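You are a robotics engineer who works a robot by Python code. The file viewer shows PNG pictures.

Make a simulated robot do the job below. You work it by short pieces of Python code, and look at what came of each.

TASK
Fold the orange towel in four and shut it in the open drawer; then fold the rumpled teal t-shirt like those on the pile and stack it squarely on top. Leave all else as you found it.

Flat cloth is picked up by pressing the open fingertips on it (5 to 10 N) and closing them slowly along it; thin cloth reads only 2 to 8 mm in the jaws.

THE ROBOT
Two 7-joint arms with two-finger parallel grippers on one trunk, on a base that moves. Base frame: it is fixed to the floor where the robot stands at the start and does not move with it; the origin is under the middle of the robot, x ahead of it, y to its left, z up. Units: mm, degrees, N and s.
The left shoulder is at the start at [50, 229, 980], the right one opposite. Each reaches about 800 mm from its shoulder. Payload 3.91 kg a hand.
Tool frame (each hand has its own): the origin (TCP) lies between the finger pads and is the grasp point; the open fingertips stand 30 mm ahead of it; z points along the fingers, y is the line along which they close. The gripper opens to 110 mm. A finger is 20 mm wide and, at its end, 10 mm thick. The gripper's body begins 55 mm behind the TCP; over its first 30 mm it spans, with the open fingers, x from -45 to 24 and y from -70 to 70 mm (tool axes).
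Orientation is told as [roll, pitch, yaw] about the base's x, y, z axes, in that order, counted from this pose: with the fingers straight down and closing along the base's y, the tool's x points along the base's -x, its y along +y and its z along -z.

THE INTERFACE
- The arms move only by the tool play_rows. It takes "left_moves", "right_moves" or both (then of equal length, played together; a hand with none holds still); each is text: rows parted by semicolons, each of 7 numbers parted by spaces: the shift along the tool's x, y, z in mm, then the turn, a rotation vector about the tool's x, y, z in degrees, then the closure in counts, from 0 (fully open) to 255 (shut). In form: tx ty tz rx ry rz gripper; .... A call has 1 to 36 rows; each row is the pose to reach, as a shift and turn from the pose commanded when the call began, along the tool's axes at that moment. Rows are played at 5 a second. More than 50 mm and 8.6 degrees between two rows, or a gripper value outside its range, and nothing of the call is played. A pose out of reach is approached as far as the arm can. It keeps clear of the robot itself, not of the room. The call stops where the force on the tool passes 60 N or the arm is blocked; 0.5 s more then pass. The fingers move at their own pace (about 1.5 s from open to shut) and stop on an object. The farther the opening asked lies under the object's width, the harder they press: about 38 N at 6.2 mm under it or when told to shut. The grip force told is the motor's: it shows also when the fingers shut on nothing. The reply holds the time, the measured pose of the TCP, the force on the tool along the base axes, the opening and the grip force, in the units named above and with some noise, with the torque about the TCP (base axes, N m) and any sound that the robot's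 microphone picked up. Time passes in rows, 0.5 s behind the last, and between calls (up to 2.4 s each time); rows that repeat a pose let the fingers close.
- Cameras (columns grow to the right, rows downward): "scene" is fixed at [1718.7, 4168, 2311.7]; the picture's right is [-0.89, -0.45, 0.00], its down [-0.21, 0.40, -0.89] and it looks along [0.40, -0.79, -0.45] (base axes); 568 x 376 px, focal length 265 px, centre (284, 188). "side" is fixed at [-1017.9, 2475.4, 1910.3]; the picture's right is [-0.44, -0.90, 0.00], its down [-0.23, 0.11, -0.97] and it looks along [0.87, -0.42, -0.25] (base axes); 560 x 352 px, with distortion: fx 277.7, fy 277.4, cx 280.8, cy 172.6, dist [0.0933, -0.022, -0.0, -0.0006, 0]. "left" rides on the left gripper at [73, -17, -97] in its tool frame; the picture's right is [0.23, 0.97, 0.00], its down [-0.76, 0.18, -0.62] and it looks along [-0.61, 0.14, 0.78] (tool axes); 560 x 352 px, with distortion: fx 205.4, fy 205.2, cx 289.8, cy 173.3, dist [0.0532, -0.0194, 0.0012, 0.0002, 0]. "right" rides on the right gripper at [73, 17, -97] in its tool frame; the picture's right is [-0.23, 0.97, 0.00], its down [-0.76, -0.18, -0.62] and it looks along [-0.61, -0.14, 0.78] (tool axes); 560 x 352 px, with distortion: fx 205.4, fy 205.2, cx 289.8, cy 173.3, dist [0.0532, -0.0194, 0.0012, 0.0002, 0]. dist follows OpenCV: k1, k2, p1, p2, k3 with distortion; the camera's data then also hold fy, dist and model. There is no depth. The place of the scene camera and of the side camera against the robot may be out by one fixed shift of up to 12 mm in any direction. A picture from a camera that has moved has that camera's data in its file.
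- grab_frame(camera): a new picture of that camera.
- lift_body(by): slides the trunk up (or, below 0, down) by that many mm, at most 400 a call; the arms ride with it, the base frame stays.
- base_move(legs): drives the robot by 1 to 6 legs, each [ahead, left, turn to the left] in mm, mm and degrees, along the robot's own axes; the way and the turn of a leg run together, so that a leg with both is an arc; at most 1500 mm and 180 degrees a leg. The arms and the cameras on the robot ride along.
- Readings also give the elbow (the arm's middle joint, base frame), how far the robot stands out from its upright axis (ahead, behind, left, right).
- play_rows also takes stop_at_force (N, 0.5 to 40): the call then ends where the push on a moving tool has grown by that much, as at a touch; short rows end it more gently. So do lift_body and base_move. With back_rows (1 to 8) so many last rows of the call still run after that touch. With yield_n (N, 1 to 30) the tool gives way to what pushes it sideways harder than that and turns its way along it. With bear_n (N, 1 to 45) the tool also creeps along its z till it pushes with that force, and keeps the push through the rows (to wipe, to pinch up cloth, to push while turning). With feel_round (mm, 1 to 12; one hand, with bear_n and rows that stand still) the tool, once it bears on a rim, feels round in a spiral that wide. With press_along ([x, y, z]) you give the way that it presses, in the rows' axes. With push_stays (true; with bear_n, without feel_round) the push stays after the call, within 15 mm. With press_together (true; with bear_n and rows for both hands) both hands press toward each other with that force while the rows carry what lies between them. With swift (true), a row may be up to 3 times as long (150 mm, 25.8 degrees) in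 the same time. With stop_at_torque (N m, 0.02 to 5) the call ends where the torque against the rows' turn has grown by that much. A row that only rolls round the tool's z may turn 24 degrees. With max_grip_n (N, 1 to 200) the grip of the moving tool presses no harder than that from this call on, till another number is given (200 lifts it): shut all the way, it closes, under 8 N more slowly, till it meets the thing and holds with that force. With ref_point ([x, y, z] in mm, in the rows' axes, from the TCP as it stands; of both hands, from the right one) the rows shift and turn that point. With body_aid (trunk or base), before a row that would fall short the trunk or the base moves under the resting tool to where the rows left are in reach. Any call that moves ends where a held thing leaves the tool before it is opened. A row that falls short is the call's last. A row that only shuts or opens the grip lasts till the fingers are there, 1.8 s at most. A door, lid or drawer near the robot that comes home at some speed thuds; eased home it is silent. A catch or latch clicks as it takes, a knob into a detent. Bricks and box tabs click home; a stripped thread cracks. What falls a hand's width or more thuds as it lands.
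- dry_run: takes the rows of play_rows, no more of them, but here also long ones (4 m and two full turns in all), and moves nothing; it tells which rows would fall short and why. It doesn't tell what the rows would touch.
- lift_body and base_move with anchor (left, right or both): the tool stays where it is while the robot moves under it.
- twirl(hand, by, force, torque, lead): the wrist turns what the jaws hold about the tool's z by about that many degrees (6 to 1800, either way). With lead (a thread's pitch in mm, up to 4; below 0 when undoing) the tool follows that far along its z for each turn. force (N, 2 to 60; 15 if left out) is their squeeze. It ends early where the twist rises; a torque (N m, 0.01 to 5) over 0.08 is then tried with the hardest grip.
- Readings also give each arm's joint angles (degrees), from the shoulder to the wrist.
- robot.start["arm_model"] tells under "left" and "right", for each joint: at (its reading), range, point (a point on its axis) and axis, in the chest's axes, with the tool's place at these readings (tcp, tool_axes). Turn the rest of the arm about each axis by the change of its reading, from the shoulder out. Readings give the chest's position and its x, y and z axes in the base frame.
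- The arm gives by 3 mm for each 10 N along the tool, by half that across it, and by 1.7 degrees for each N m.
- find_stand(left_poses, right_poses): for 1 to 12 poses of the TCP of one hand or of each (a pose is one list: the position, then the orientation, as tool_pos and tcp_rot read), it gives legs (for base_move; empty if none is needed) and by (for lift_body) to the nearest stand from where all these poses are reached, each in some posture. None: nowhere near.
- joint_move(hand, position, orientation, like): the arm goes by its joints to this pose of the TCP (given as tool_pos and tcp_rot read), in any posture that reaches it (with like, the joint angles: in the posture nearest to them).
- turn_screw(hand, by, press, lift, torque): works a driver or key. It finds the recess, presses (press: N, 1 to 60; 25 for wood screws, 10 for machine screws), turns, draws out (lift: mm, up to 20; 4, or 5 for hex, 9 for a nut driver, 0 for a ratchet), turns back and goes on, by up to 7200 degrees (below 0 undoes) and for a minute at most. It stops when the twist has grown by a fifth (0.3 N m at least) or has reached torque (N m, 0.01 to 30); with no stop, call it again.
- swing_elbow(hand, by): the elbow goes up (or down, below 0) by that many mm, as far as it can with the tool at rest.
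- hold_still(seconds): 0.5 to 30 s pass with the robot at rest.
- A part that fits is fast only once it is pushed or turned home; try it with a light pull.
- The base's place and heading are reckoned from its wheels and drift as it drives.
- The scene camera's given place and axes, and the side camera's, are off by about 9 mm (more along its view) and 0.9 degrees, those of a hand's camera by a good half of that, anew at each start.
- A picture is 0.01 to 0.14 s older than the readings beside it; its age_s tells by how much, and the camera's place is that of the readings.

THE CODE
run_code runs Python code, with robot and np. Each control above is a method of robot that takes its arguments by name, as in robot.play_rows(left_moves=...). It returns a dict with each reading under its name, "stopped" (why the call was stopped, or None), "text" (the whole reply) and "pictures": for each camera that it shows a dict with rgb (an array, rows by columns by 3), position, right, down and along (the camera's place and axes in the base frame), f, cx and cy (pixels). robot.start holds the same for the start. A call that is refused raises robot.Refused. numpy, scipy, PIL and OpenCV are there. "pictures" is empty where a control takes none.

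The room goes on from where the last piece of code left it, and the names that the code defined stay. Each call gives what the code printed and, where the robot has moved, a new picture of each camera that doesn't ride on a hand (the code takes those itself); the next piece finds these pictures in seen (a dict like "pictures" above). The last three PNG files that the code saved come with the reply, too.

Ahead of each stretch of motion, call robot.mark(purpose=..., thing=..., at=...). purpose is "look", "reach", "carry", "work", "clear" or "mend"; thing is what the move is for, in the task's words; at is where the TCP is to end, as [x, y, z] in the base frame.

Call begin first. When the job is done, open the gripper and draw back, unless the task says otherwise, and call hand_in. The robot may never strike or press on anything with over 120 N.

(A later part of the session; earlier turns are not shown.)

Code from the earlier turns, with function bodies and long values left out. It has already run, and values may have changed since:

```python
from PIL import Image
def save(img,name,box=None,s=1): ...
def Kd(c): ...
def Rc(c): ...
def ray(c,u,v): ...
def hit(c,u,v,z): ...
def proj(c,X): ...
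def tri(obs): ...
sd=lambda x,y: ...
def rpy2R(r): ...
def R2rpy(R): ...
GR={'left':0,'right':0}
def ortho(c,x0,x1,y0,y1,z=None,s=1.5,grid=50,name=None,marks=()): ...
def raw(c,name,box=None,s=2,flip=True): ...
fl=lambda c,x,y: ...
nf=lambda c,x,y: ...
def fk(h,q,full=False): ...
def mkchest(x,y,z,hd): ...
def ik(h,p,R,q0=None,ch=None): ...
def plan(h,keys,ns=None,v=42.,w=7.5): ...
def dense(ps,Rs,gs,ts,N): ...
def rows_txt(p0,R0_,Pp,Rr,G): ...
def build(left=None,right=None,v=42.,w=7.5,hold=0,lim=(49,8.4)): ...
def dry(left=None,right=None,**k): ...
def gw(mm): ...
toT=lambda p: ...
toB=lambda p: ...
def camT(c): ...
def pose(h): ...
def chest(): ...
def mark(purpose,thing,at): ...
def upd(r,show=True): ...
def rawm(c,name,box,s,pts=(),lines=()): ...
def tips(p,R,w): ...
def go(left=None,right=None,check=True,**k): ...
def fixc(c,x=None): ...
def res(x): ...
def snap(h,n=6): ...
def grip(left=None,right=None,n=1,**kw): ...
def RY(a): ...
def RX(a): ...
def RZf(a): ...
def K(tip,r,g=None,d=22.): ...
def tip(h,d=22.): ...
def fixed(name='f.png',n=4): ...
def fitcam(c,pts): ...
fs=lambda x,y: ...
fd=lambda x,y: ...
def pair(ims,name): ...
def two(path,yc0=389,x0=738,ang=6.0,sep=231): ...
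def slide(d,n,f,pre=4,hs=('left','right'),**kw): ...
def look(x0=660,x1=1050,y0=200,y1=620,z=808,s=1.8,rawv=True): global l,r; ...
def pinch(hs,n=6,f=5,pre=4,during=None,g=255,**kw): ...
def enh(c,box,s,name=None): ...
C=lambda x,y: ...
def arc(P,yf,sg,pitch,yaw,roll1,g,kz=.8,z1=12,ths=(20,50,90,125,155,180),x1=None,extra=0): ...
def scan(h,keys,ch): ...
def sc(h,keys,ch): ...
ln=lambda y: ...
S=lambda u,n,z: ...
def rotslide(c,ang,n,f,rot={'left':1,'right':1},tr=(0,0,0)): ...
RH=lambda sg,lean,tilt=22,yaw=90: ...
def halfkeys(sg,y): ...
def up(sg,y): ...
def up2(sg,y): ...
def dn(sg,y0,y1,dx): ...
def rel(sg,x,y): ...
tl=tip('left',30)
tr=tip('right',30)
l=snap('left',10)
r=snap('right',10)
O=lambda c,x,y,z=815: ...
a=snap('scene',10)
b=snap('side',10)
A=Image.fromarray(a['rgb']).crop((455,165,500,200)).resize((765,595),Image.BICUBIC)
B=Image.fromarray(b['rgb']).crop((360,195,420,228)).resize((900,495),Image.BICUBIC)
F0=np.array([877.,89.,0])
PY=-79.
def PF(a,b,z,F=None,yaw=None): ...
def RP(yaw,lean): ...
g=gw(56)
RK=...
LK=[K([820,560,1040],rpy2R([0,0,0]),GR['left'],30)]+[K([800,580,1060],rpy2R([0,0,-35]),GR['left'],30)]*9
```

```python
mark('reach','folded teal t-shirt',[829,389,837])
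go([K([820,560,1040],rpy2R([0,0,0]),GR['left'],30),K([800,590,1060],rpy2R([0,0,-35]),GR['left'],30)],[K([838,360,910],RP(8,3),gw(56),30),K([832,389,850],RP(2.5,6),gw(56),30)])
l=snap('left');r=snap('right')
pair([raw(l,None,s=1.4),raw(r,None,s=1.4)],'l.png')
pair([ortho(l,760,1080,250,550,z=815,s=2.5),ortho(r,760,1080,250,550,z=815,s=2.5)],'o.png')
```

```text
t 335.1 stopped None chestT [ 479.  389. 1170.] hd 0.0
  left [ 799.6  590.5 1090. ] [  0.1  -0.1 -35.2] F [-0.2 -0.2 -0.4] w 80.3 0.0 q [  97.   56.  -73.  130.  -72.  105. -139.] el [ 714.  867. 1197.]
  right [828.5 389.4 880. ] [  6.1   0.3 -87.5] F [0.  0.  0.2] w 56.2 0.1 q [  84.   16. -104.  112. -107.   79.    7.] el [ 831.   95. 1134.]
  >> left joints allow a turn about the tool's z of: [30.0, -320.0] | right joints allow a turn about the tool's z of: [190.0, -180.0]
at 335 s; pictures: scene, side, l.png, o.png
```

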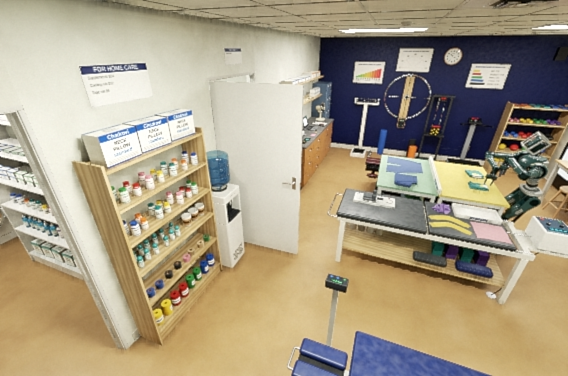

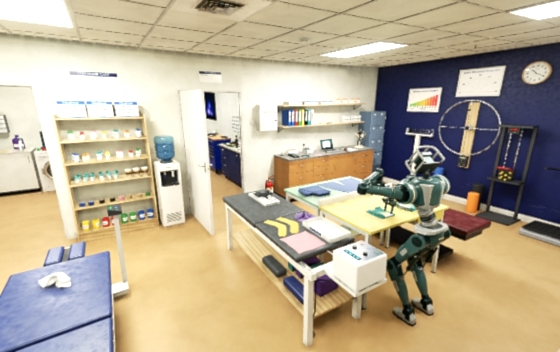

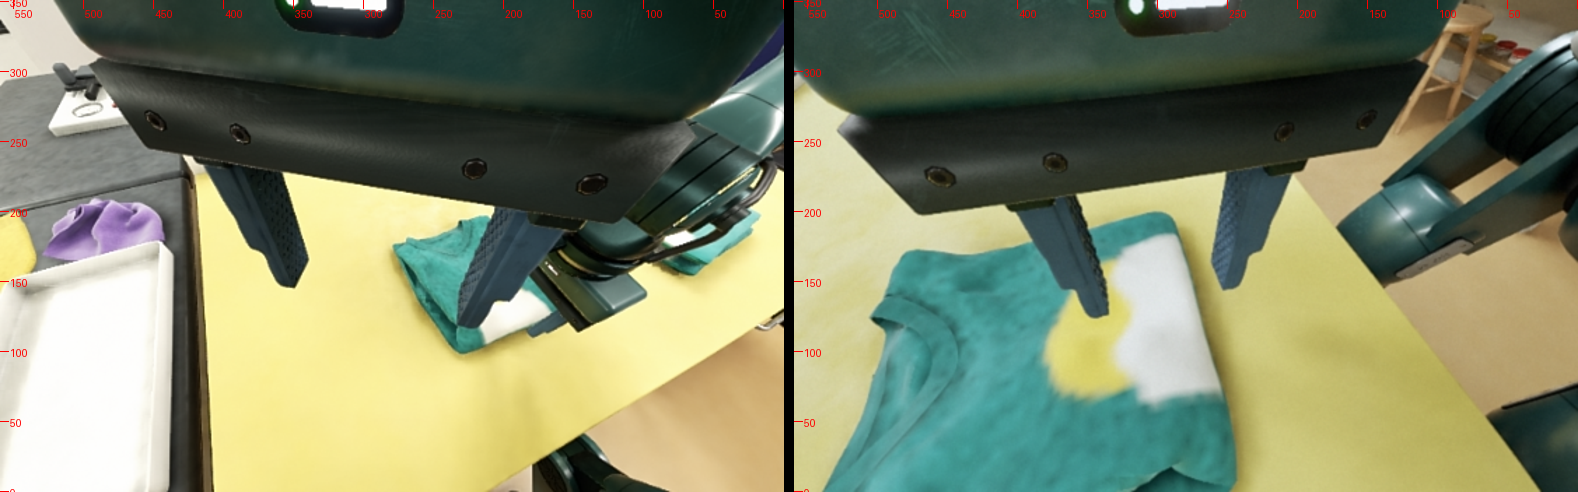

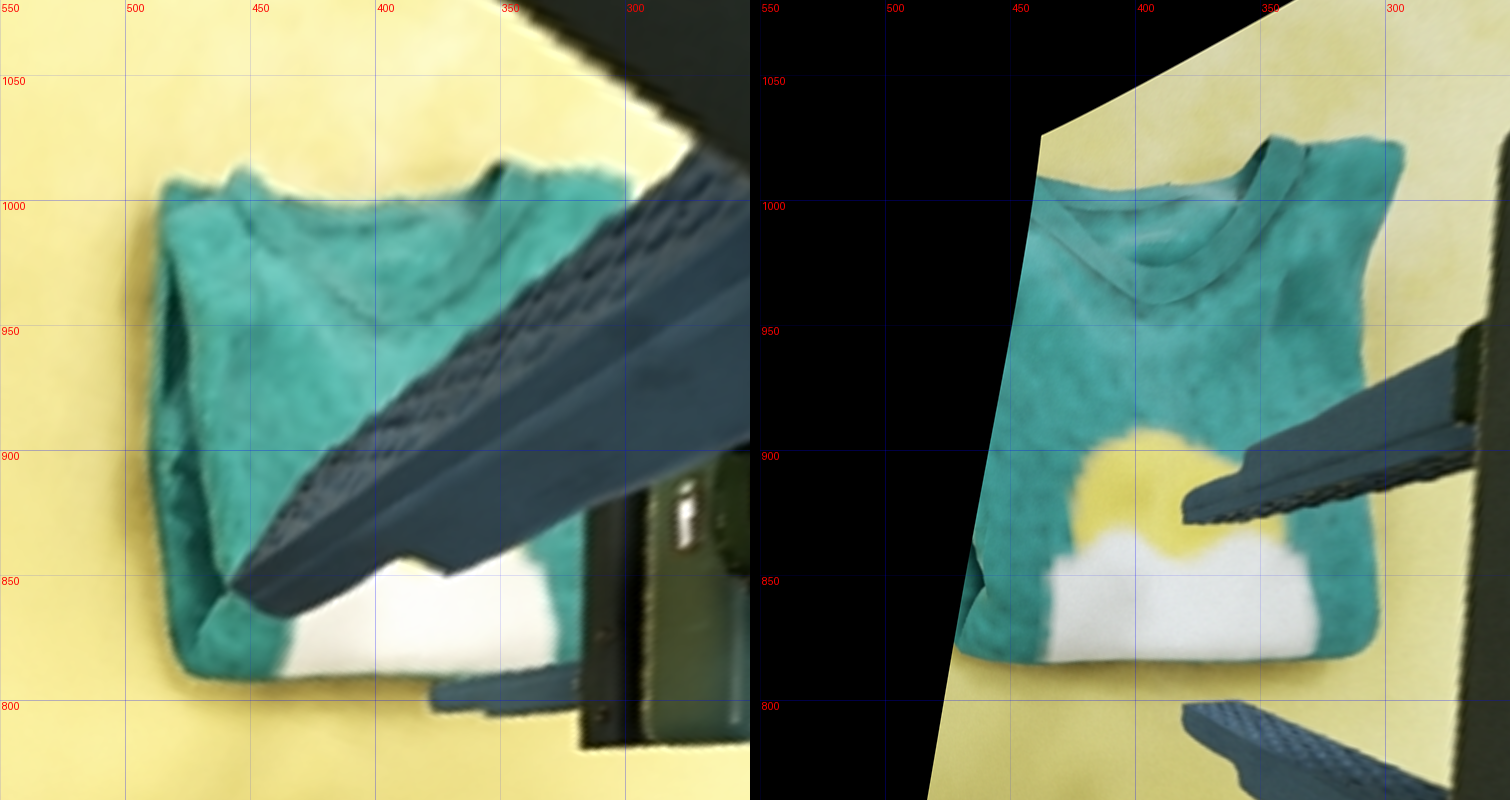

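```python
go(None,[K([831,390,808],RP(2.5,6),gw(56),30)],v=15)
pinch(('right',),n=8,f=6,pre=3,during={'right':[22,1,0]})
print(tip('right',30))
l=snap('left');r=snap('right')
pair([raw(l,None,(100,60,330,230),3.3),raw(r,None,(170,0,470,230),2.5)],'l.png')
```

```text
t 336.1 stopped None chestT [ 479.  389. 1170.] hd 0.0
  left [ 799.5  590.5 1090. ] [  0.1  -0.1 -35.1] F [-0.1 -0.4 -0.3] w 80.3 0.1 q [  97.   56.  -73.  130.  -72.  105. -139.] el [ 714.  867. 1197.]
  right [827.8 389.1 838.3] [  5.7   0.  -87.5] F [0.  0.2 0.9] w 56.2 0.1 q [  81.   15. -108.  109. -111.   75.    7.] el [ 829.  101. 1114.]
  >> right joints allow a turn about the tool's z of: [200.0, -180.0]
t 338.7 stopped None chestT [ 478.  389. 1170.] hd 0.0
  left [ 799.2  590.5 1090. ] [  0.1  -0.1 -35.1] F [-0.2 -0.6 -0.2] w 80.3 0.1 q [  97.   56.  -73.  130.  -72.  105. -139.] el [ 714.  867. 1197.]
  right [849.  391.1 835.5] [  6.    0.2 -87.6] F [-1.6  0.4  5.8] w 7.2 11.2 q [  81.   14. -107.  105. -110.   74.    3.] el [ 829.  102. 1114.]
  >> right joints allow a turn about the tool's z of: [210.0, -180.0]
[852.10606567 391.37543996 805.66452491]
at 339 s; pictures: scene, side, l.png
```

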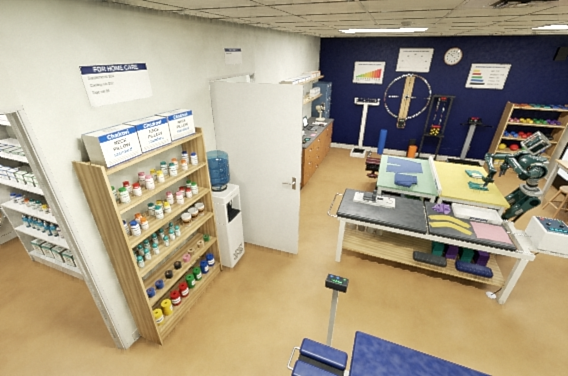

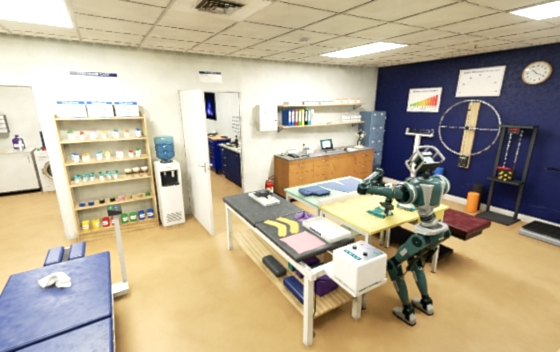

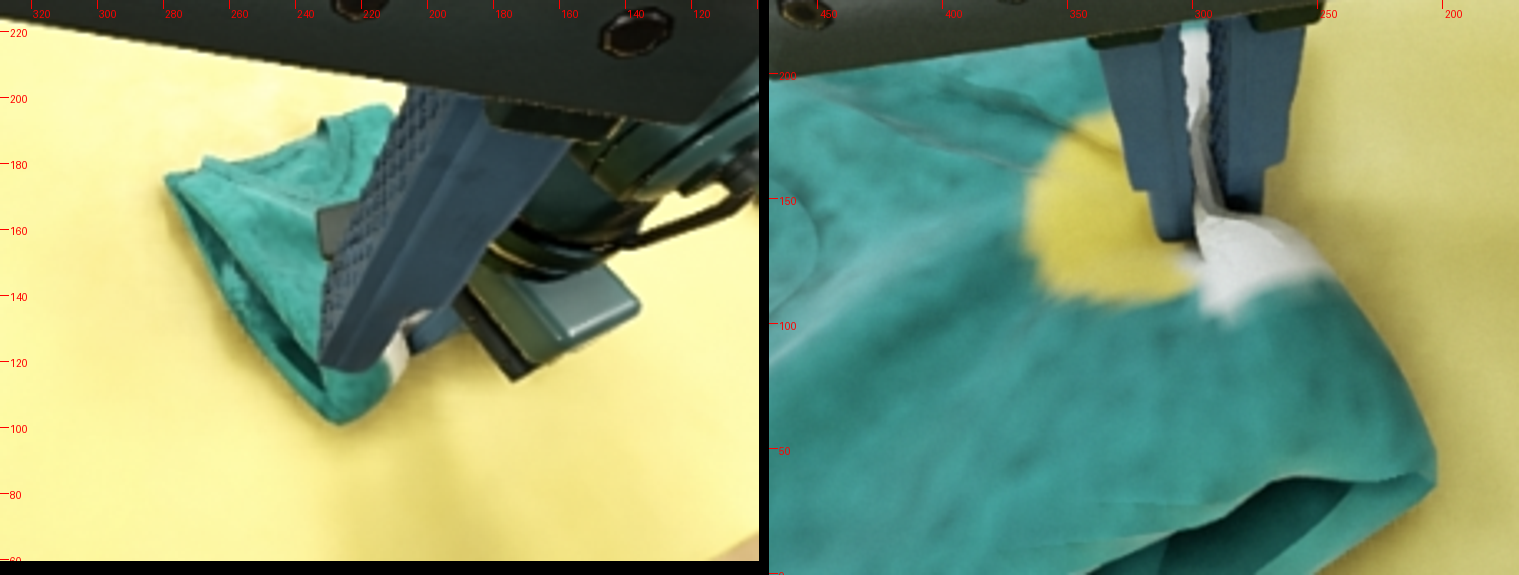

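```python
mark('carry','folded teal t-shirt',PF(40,0,860))
go(None,[K([855,391,825],RP(2.5,7),255,30),K([885,392,895],RP(2.5,10),255,30),K([925,388,965],RP(2.5,13),255,30),K([935,370,1010],RP(-3,15),255,30)],v=28)
print(tip('right',30))
l=snap('left');r=snap('right')
pair([raw(l,None,(100,60,330,230),3.3),raw(r,None,(170,0,470,230),2.5)],'l.png');a,b=fixed()
```

```text
t 341.5 stopped None chestT [ 479.  389. 1170.] hd 0.0
  left [ 799.6  590.5 1089.9] [  0.1  -0.1 -35.1] F [-0.2 -0.4 -0.3] w 80.3 0.0 q [  97.   56.  -73.  130.  -72.  105. -139.] el [ 714.  867. 1197.]
  right [ 928.8  370.4 1037. ] [ 15.   -0.1 -93. ] F [-0.4 -0.1 -0.3] w 6.8 9.7 q [100.  19. -92. 102. -95.  88.  -4.] el [ 824.   78. 1222.]
  >> right joints allow a turn about the tool's z of: [180.0, -160.0]
[ 936.53453199  369.98091837 1008.02226935]
at 343 s; pictures: scene, side, l.png, f.png
```

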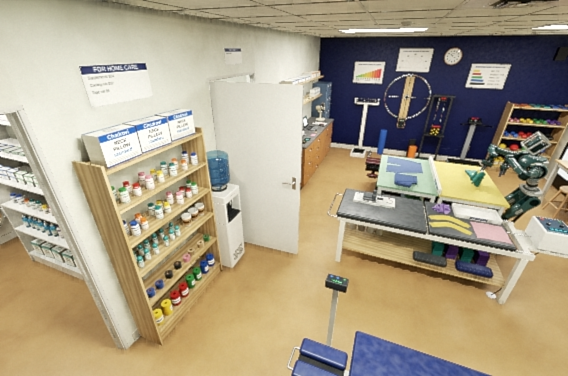

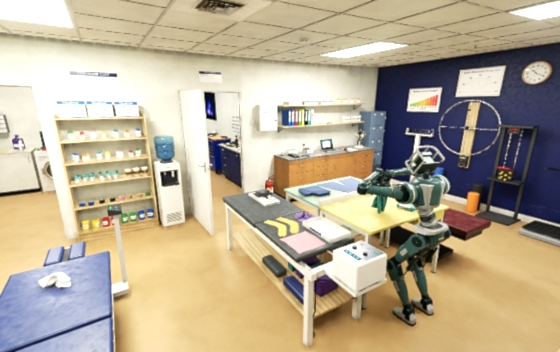

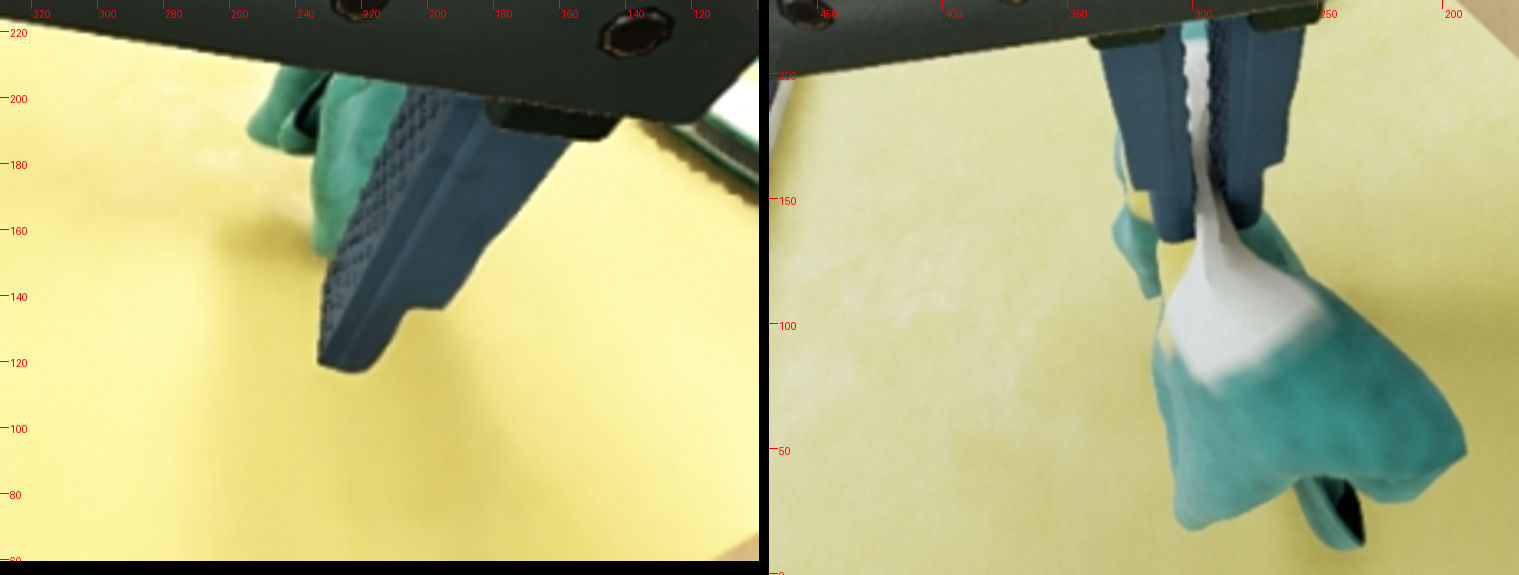

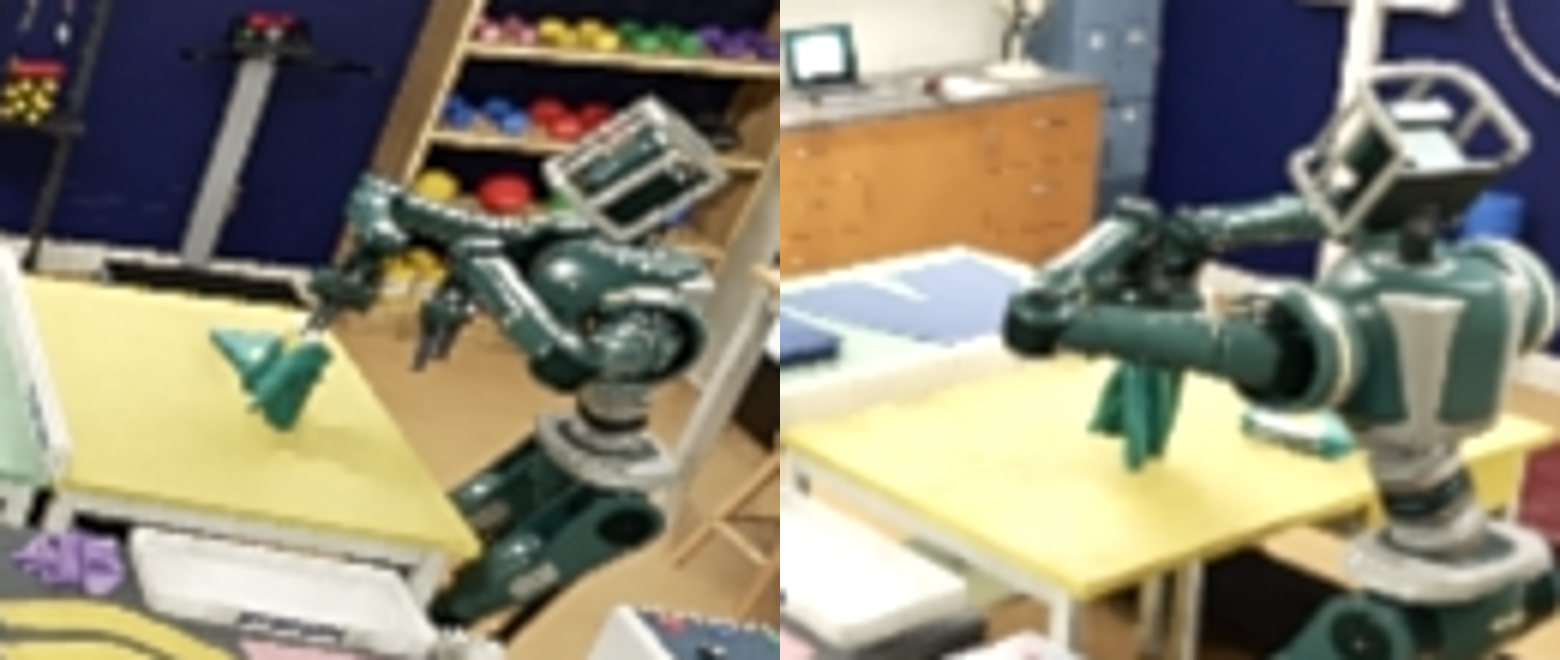

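```python
a=snap('scene',16);b=snap('side',16);l=snap('left',8);r=snap('right',8)
A=Image.fromarray(a['rgb']).crop((460,160,495,195)).resize((770,770),Image.LANCZOS);B=Image.fromarray(b['rgb']).crop((362,185,397,220)).resize((770,770),Image.LANCZOS)
pair([A,B],'f.png')
pair([raw(l,None,(190,140,270,215),9),raw(r,None,(180,0,350,200),4)],'l.png')
sA=lambda x,y:(a,460+x/22-.5,160+y/22-.5);sB=lambda x,y:(b,362+x/22-.5,185+y/22-.5)
for P in ([936,370,1008],[936,370,845],[936,459,845],[936,281,845],[936,459,1030],[936,281,1030]):
    print(P,((proj(a,np.array([P],float))[0]+.5-[460,160])*22).round(),((proj(b,np.array([P],float))[0]+.5-[362,185])*22).round())
```

```text
[936, 370, 1008] [533. 316.] [430. 217.]
[936, 370, 845] [433. 581.] [399. 560.]
[936, 459, 845] [472. 648.] [261. 599.]
[936, 281, 845] [396. 517.] [533. 522.]
[936, 459, 1030] [589. 341.] [294. 204.]
[936, 281, 1030] [505. 220.] [571. 138.]
at 343 s; pictures: f.png, l.png
```

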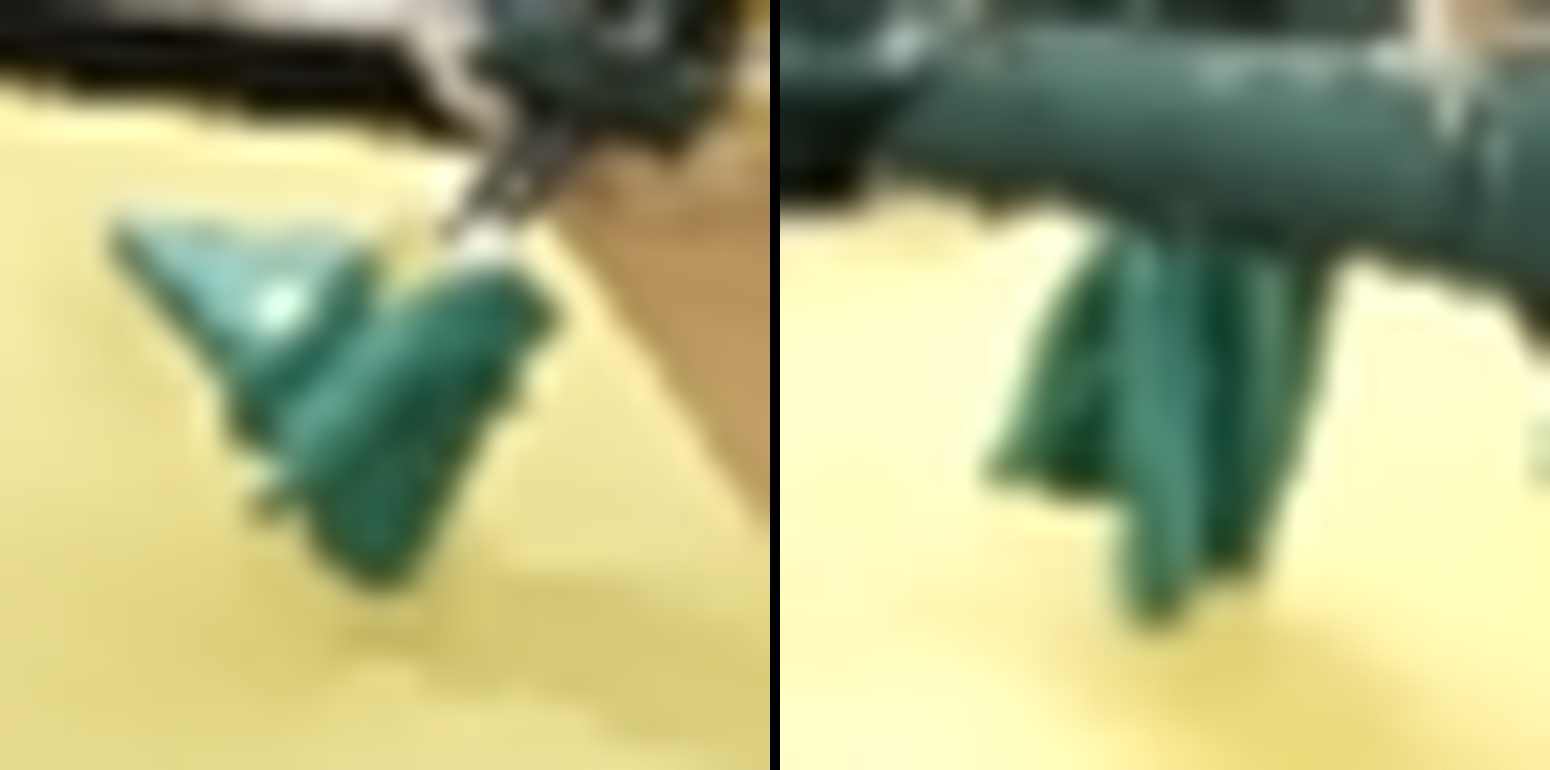

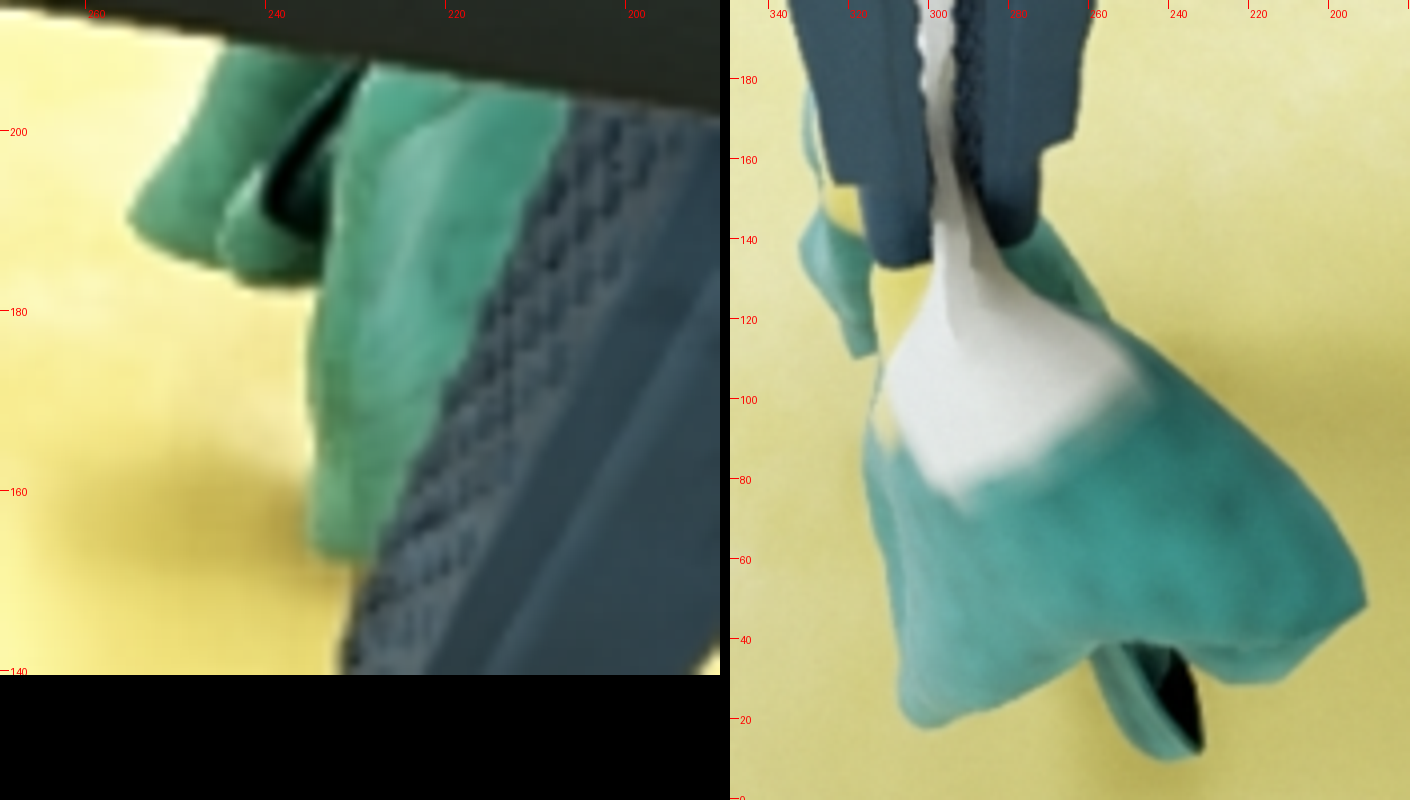

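```python
mark('mend','folded teal t-shirt',[845,389,840])
go(None,[K([1005,389,1005],RP(0,15),255,30),K([985,389,975],RP(0,15),255,30),K([895,389,892],RP(0,15),255,30),K([858,389,848],RP(0,18),255,30),K([845,389,815],RP(0,22),255,30)],v=26)
l=snap('left');r=snap('right')
pair([raw(l,None,(100,60,330,230),3.3),raw(r,None,(170,0,530,230),2.5)],'l.png');a,b=fixed()
pair([ortho(l,760,1080,250,550,z=815,s=2.5),ortho(r,760,1080,250,550,z=815,s=2.5)],'o.png')
```

```text
t 346.7 stopped None chestT [ 479.  389. 1170.] hd 0.0
  left [ 799.6  590.5 1090. ] [  0.1  -0.1 -35.1] F [-0.4 -0.3 -0.3] w 80.3 0.2 q [  97.   56.  -73.  130.  -72.  105. -139.] el [ 714.  867. 1197.]
  right [833.1 388.9 843.1] [ 22.   -0.2 -89.9] F [-0.4 -0.1  0.9] w 6.8 9.8 q [  82.   12. -113.  115. -130.   80.   23.] el [ 831.  114. 1118.]
  >> right joints allow a turn about the tool's z of: [190.0, -220.0]
at 347 s; pictures: scene, side, l.png, f.png, o.png
```

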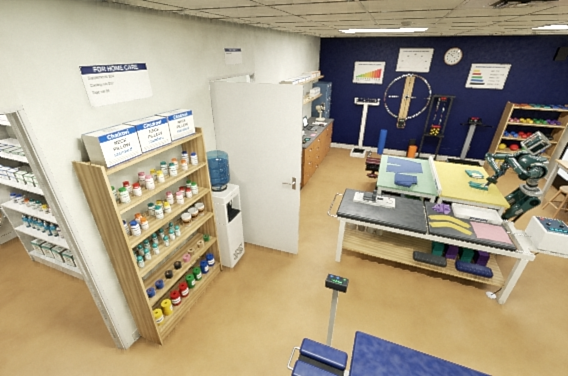

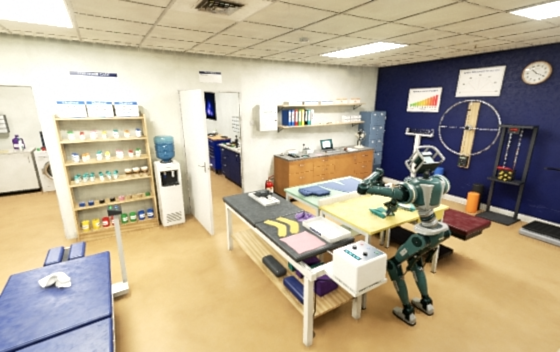

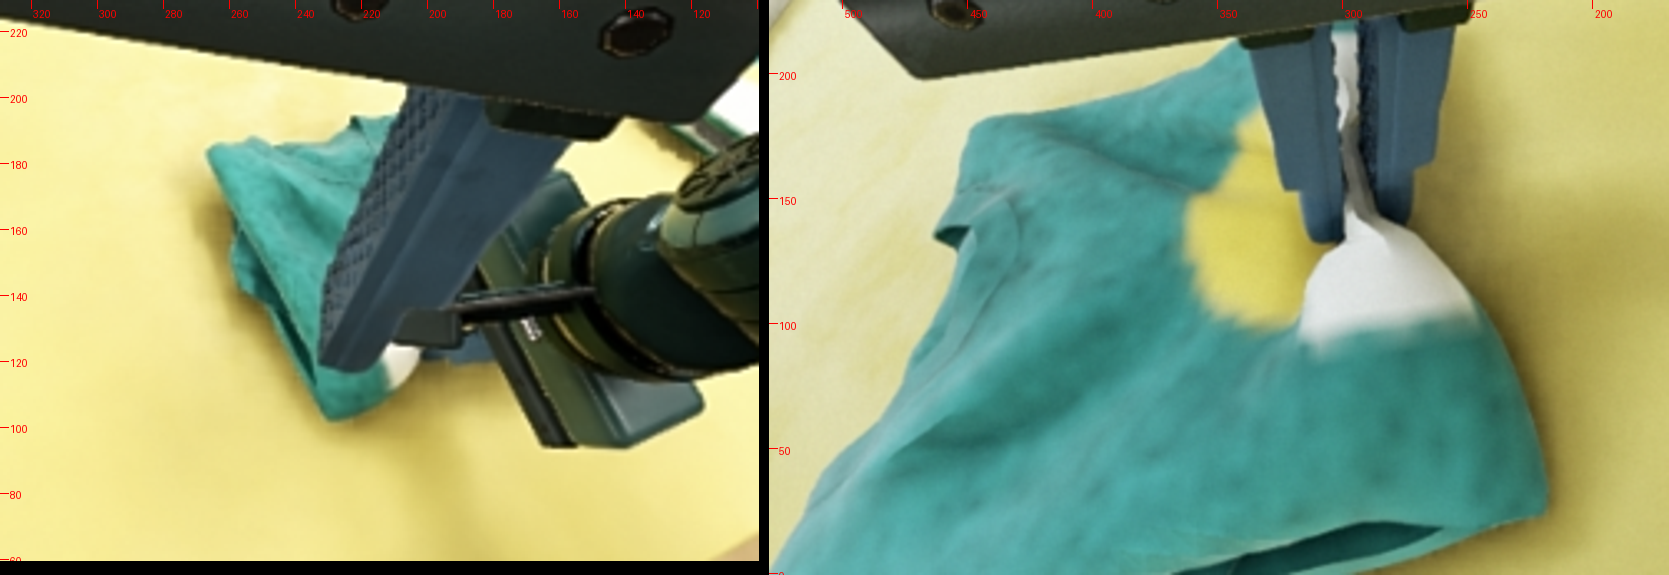

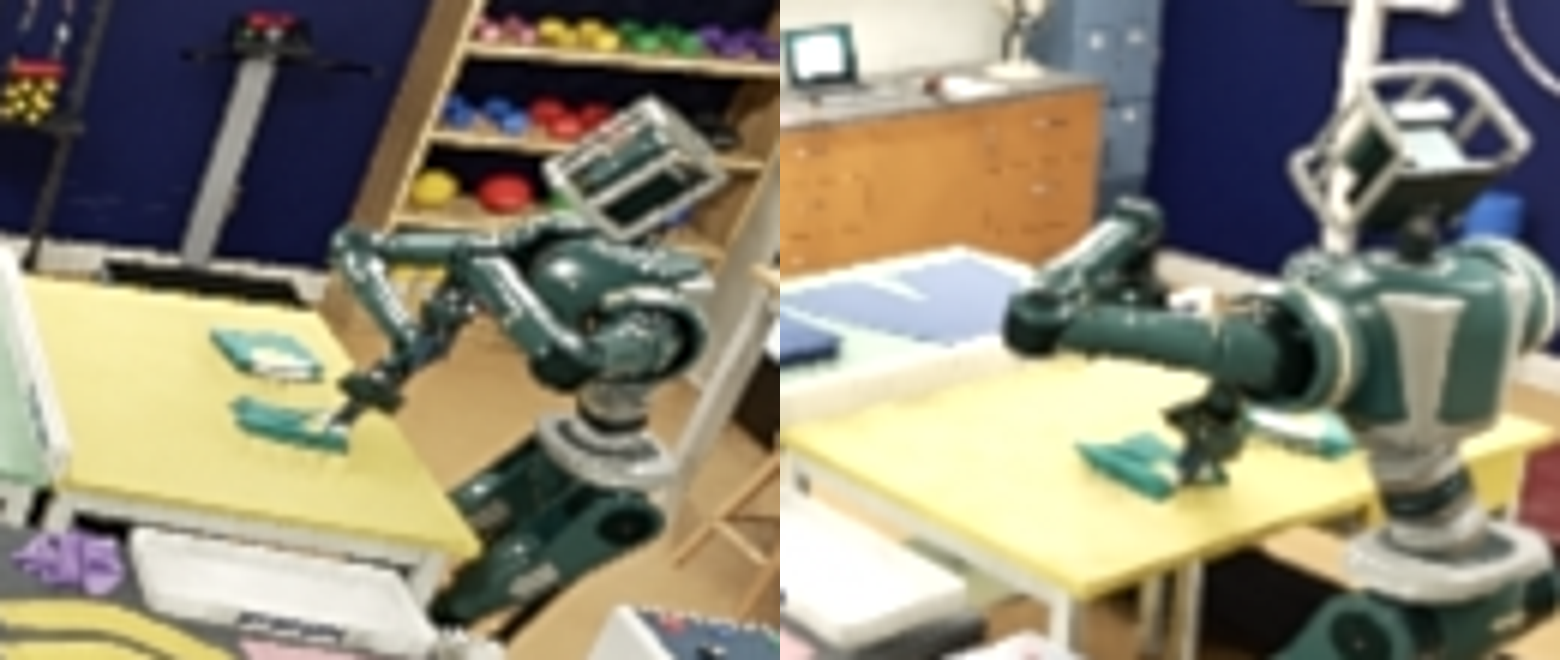

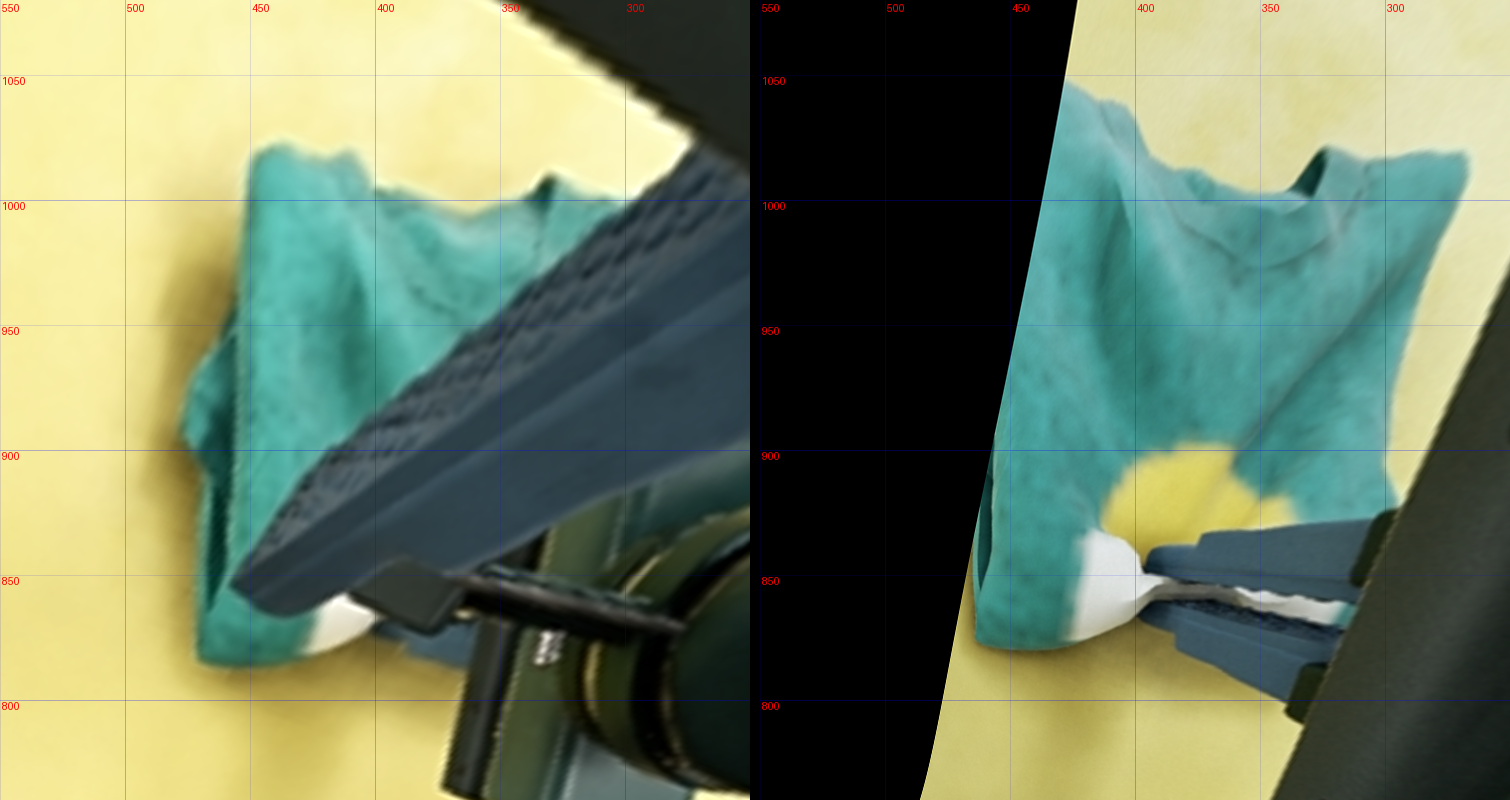

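```python
tr=tip('right',30)
go([K([830,590,1040],rpy2R([0,0,-15]),GR['left'],30),K([880,590,1010],rpy2R([0,0,10]),GR['left'],30),K([930,570,990],RH(1,0,15,50),GR['left'],30),K([960,545,960],RH(1,8,30,90),GR['left'],30)],
   [K(tr+[-2,0,4],RP(0,22),gw(26),30),K(tr+[-16,0,22],RP(0,22),gw(36),30),K(tr+[-20,-10,75],RP(0,12),gw(60),30),K([960,240,950],RH(-1,8,30,90),gw(80),30)],v=30)
look(760,1080,230,530,z=815,s=2.5)
pair([raw(l,None,(170,0,420,170),3.2),raw(r,None,(150,0,400,170),3.2)],'a.png')
```

```text
t 351.3 stopped None chestT [ 479.  390. 1170.] hd 0.0
  left [964.  559.2 986.1] [ 9.  29.3 94.3] F [-0.6 -0.3 -0.4] w 80.3 0.0 q [ 80.  48. -79.  90. -70.  80. -49.] el [ 748.  835. 1134.]
  right [963.1 224.5 975.6] [ -9.2  29.7 -94.6] F [0.  0.  0.5] w 79.9 0.1 q [ 82.  48. -84.  90. -68.  76. -50.] el [ 749.  -56. 1140.]
  >> left joints allow a turn about the tool's z of: [120.0, -230.0] | right joints allow a turn about the tool's z of: [230.0, -120.0]
at 351 s; pictures: scene, side, l.png, o.png, a.png
```

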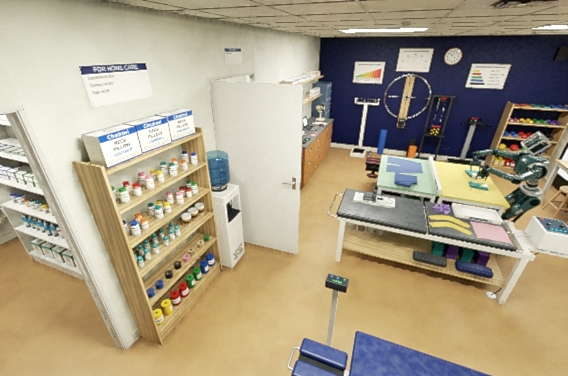

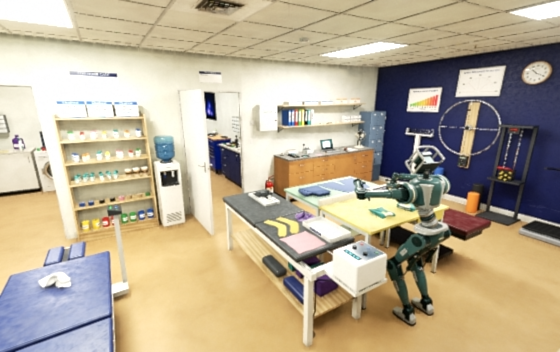

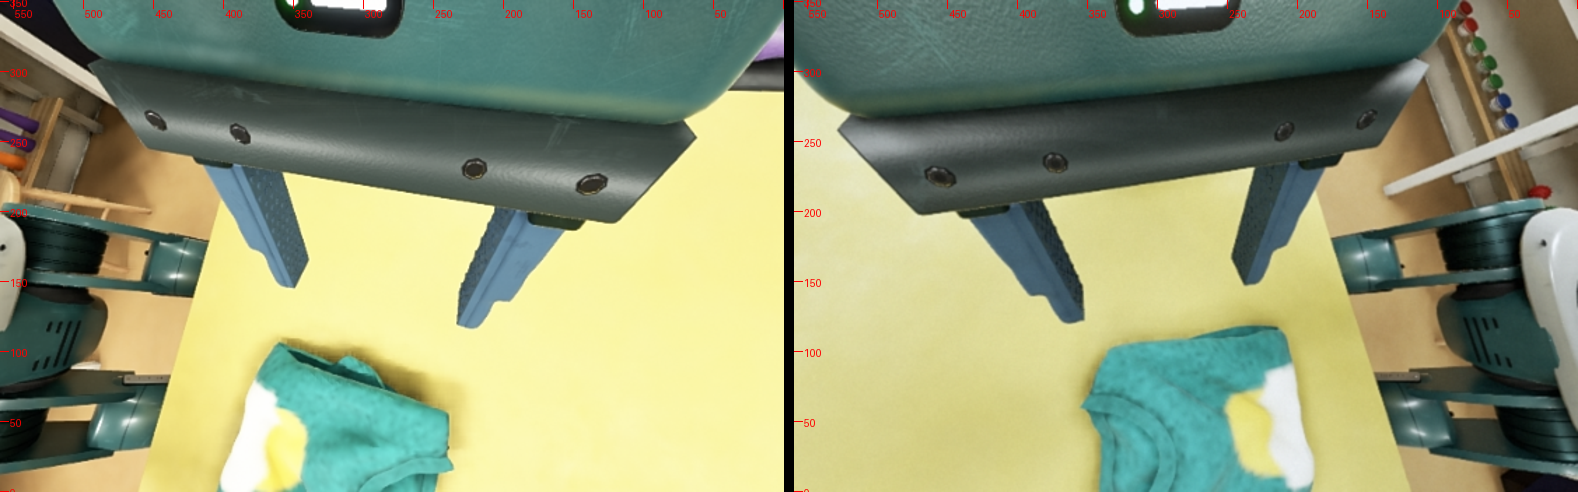

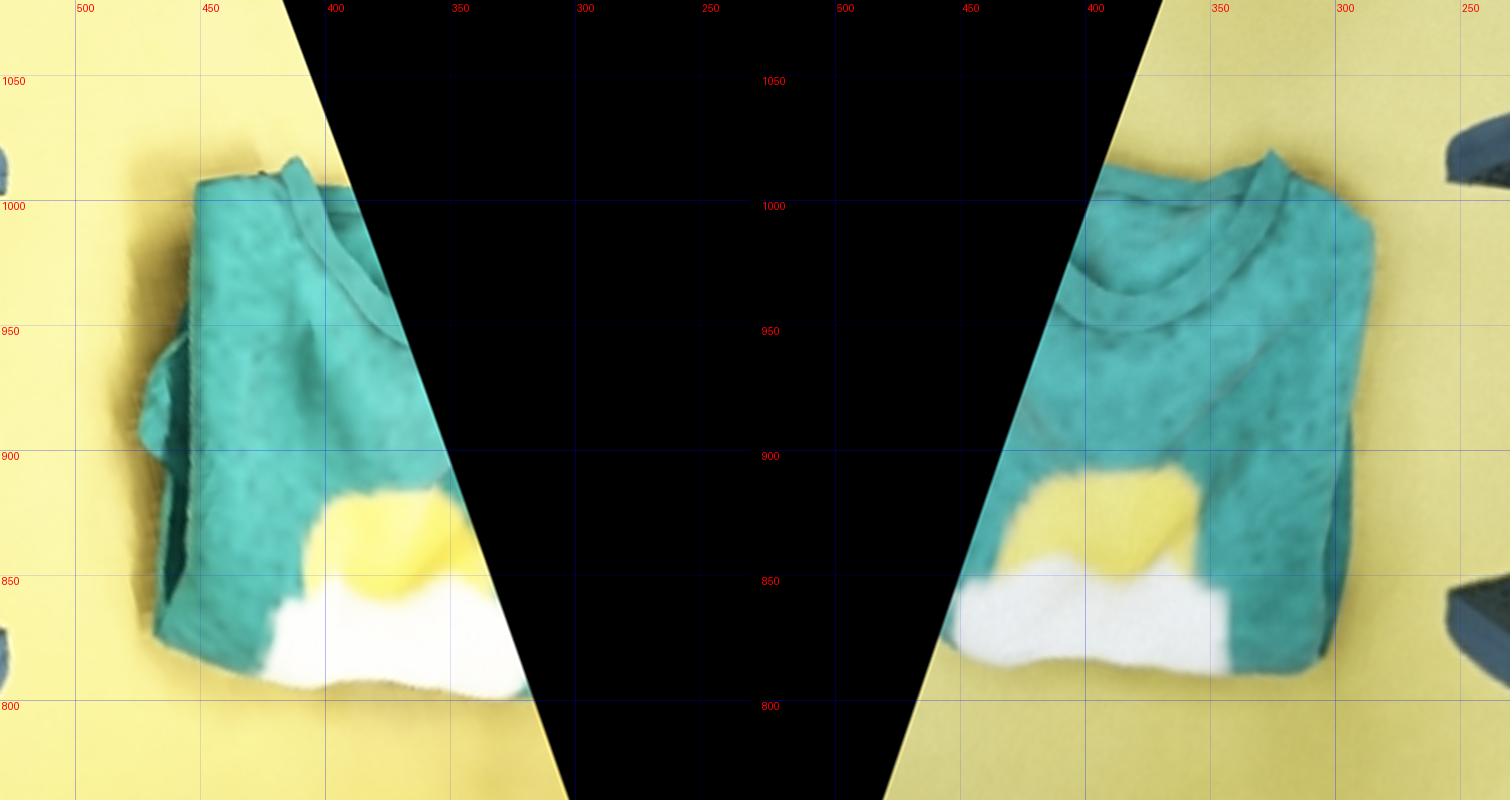

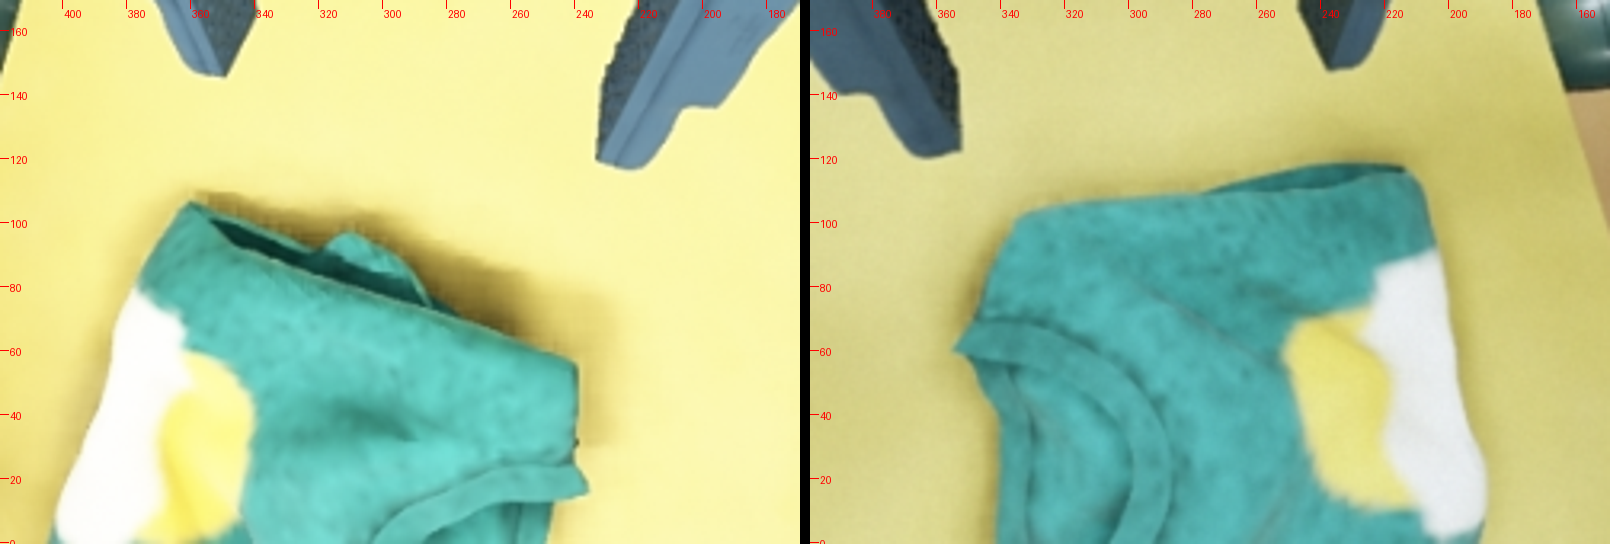

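```python
def RT(sg,yaw,lean,tilt): return RZf(yaw)@RY(-lean)@RX(-sg*tilt)@rpy2R([0,0,sg*90])
def lay(sg,tilt,le=(10,20,30,32),hb=61):
    P=[(195,1010),(120,925),(60,865),(35,838)]
    return [K(PF(a,sg*hb,z),RT(sg,PY,l_,tilt),255,30) for (a,z),l_ in zip(P,le)]+[K(PF(-5,sg*hb,885),RT(sg,PY,le[-1],tilt),100,30)]
qL=[80,48,-79,90,-70,80,-49];qR=[82,48,-84,90,-68,76,0]
def sc2(h,keys,ch,q):
    o=[]
    for p,R,g in keys:
        q,e1,e2=ik(h,p,R,q,ch);o.append((float(e1),int(q[1]),int(q[3]),int(q[5]),int(q[6])))
    return o
for x,y,z in ((479,60,1170),(479,110,1170),(479,160,1170),(479,110,1220),(500,110,1170)):
    ch=mkchest(x,y,z,0)
    for tl_,tr_ in ((20,22),(12,30)):
        a=sc2('left',lay(1,tl_),ch,qL);b=sc2('right',lay(-1,tr_),ch,qR)
        print(x,y,z,tl_,'L',a[0],a[3],'R',b[0],b[3],b[4])
```

```text
479 60 1170 20 L (5.2, -20, 26, 96, -123) (0.0, 26, 77, 64, -135) R (0.0, 50, 139, 99, 74) (0.0, -2, 108, 112, 96) (0.0, -10, 105, 112, 98)
479 60 1170 12 L (0.0, -16, 38, 92, -115) (0.0, 29, 86, 61, -124) R (13.7, 51, 141, 96, 75) (0.0, -3, 112, 112, 100) (0.0, -11, 109, 112, 102)
479 110 1170 20 L (30.4, -20, 32, 90, -118) (0.0, 19, 72, 62, -132) R (0.0, 62, 141, 96, 64) (0.0, 7, 116, 112, 96) (0.0, -2, 115, 112, 100)
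479 110 1170 12 L (19.8, -20, 36, 87, -114) (0.0, 22, 82, 55, -121) R (20.8, 64, 141, 90, 63) (0.0, 6, 120, 112, 100) (0.0, -3, 119, 112, 104)
479 160 1170 20 L (58.1, -20, 37, 84, -113) (0.0, 10, 66, 61, -130) R (0.0, 74, 141, 92, 52) (0.0, 17, 124, 112, 94) (0.0, 7, 123, 112, 100)
479 160 1170 12 L (49.0, -20, 41, 81, -109) (0.0, 14, 76, 53, -119) R (19.4, 77, 141, 84, 51) (0.0, 16, 128, 112, 98) (0.0, 6, 128, 112, 105)
479 110 1220 20 L (29.6, -20, 32, 87, -119) (0.0, 16, 66, 61, -137) R (1.9, 62, 141, 92, 65) (0.0, 9, 111, 112, 91) (0.0, -1, 110, 112, 98)
479 110 1220 12 L (18.6, -20, 36, 83, -114) (0.0, 20, 76, 53, -126) R (22.5, 64, 141, 86, 65) (0.0, 8, 114, 112, 94) (0.0, -2, 114, 112, 102)
500 110 1170 20 L (20.7, -20, 35, 90, -115) (0.0, 21, 79, 60, -128) R (14.2, 62, 141, 95, 65) (0.0, 5, 119, 112, 102) (0.0, -4, 117, 112, 105)
500 110 1170 12 L (10.9, -20, 39, 87, -111) (0.0, 24, 88, 53, -117) R (35.9, 63, 141, 90, 64) (0.0, 2, 122, 112, 107) (0.0, -6, 121, 112, 110)
at 351 s; pictures: none, as the robot has not moved
```

```python
mark('reach','folded teal t-shirt',[830,448,836])
g=gw(50)
go([K([870,480,910],RT(1,-6,0,20),g,30),K([830,448,856],RT(1,-6,3,18),g,30)],[K([865,295,910],RT(-1,-6,0,25),g,30),K([825,326,858],RT(-1,-6,3,23),g,30)])
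look(740,1000,260,520,z=815,s=3)
```

```text
t 353.1 stopped None chestT [ 479.  390. 1171.] hd 0.0
  left [829.9 456.9 885.1] [-3.2 18.5 83.4] F [ 0.1 -0.5 -0.1] w 49.7 0.1 q [  73.   42.  -93.  122. -106.   66.  -15.] el [ 763.  810. 1099.]
  right [822.4 314.7 885.4] [  3.   23.2 -95. ] F [-0.1  0.   0.6] w 50.0 0.0 q [  75.   46.  -98.  127. -112.   59.   -1.] el [ 748.  -50. 1109.]
  >> left joints allow a turn about the tool's z of: [160.0, -190.0] | right joints allow a turn about the tool's z of: [180.0, -190.0]
at 353 s; pictures: scene, side, l.png, o.png
```

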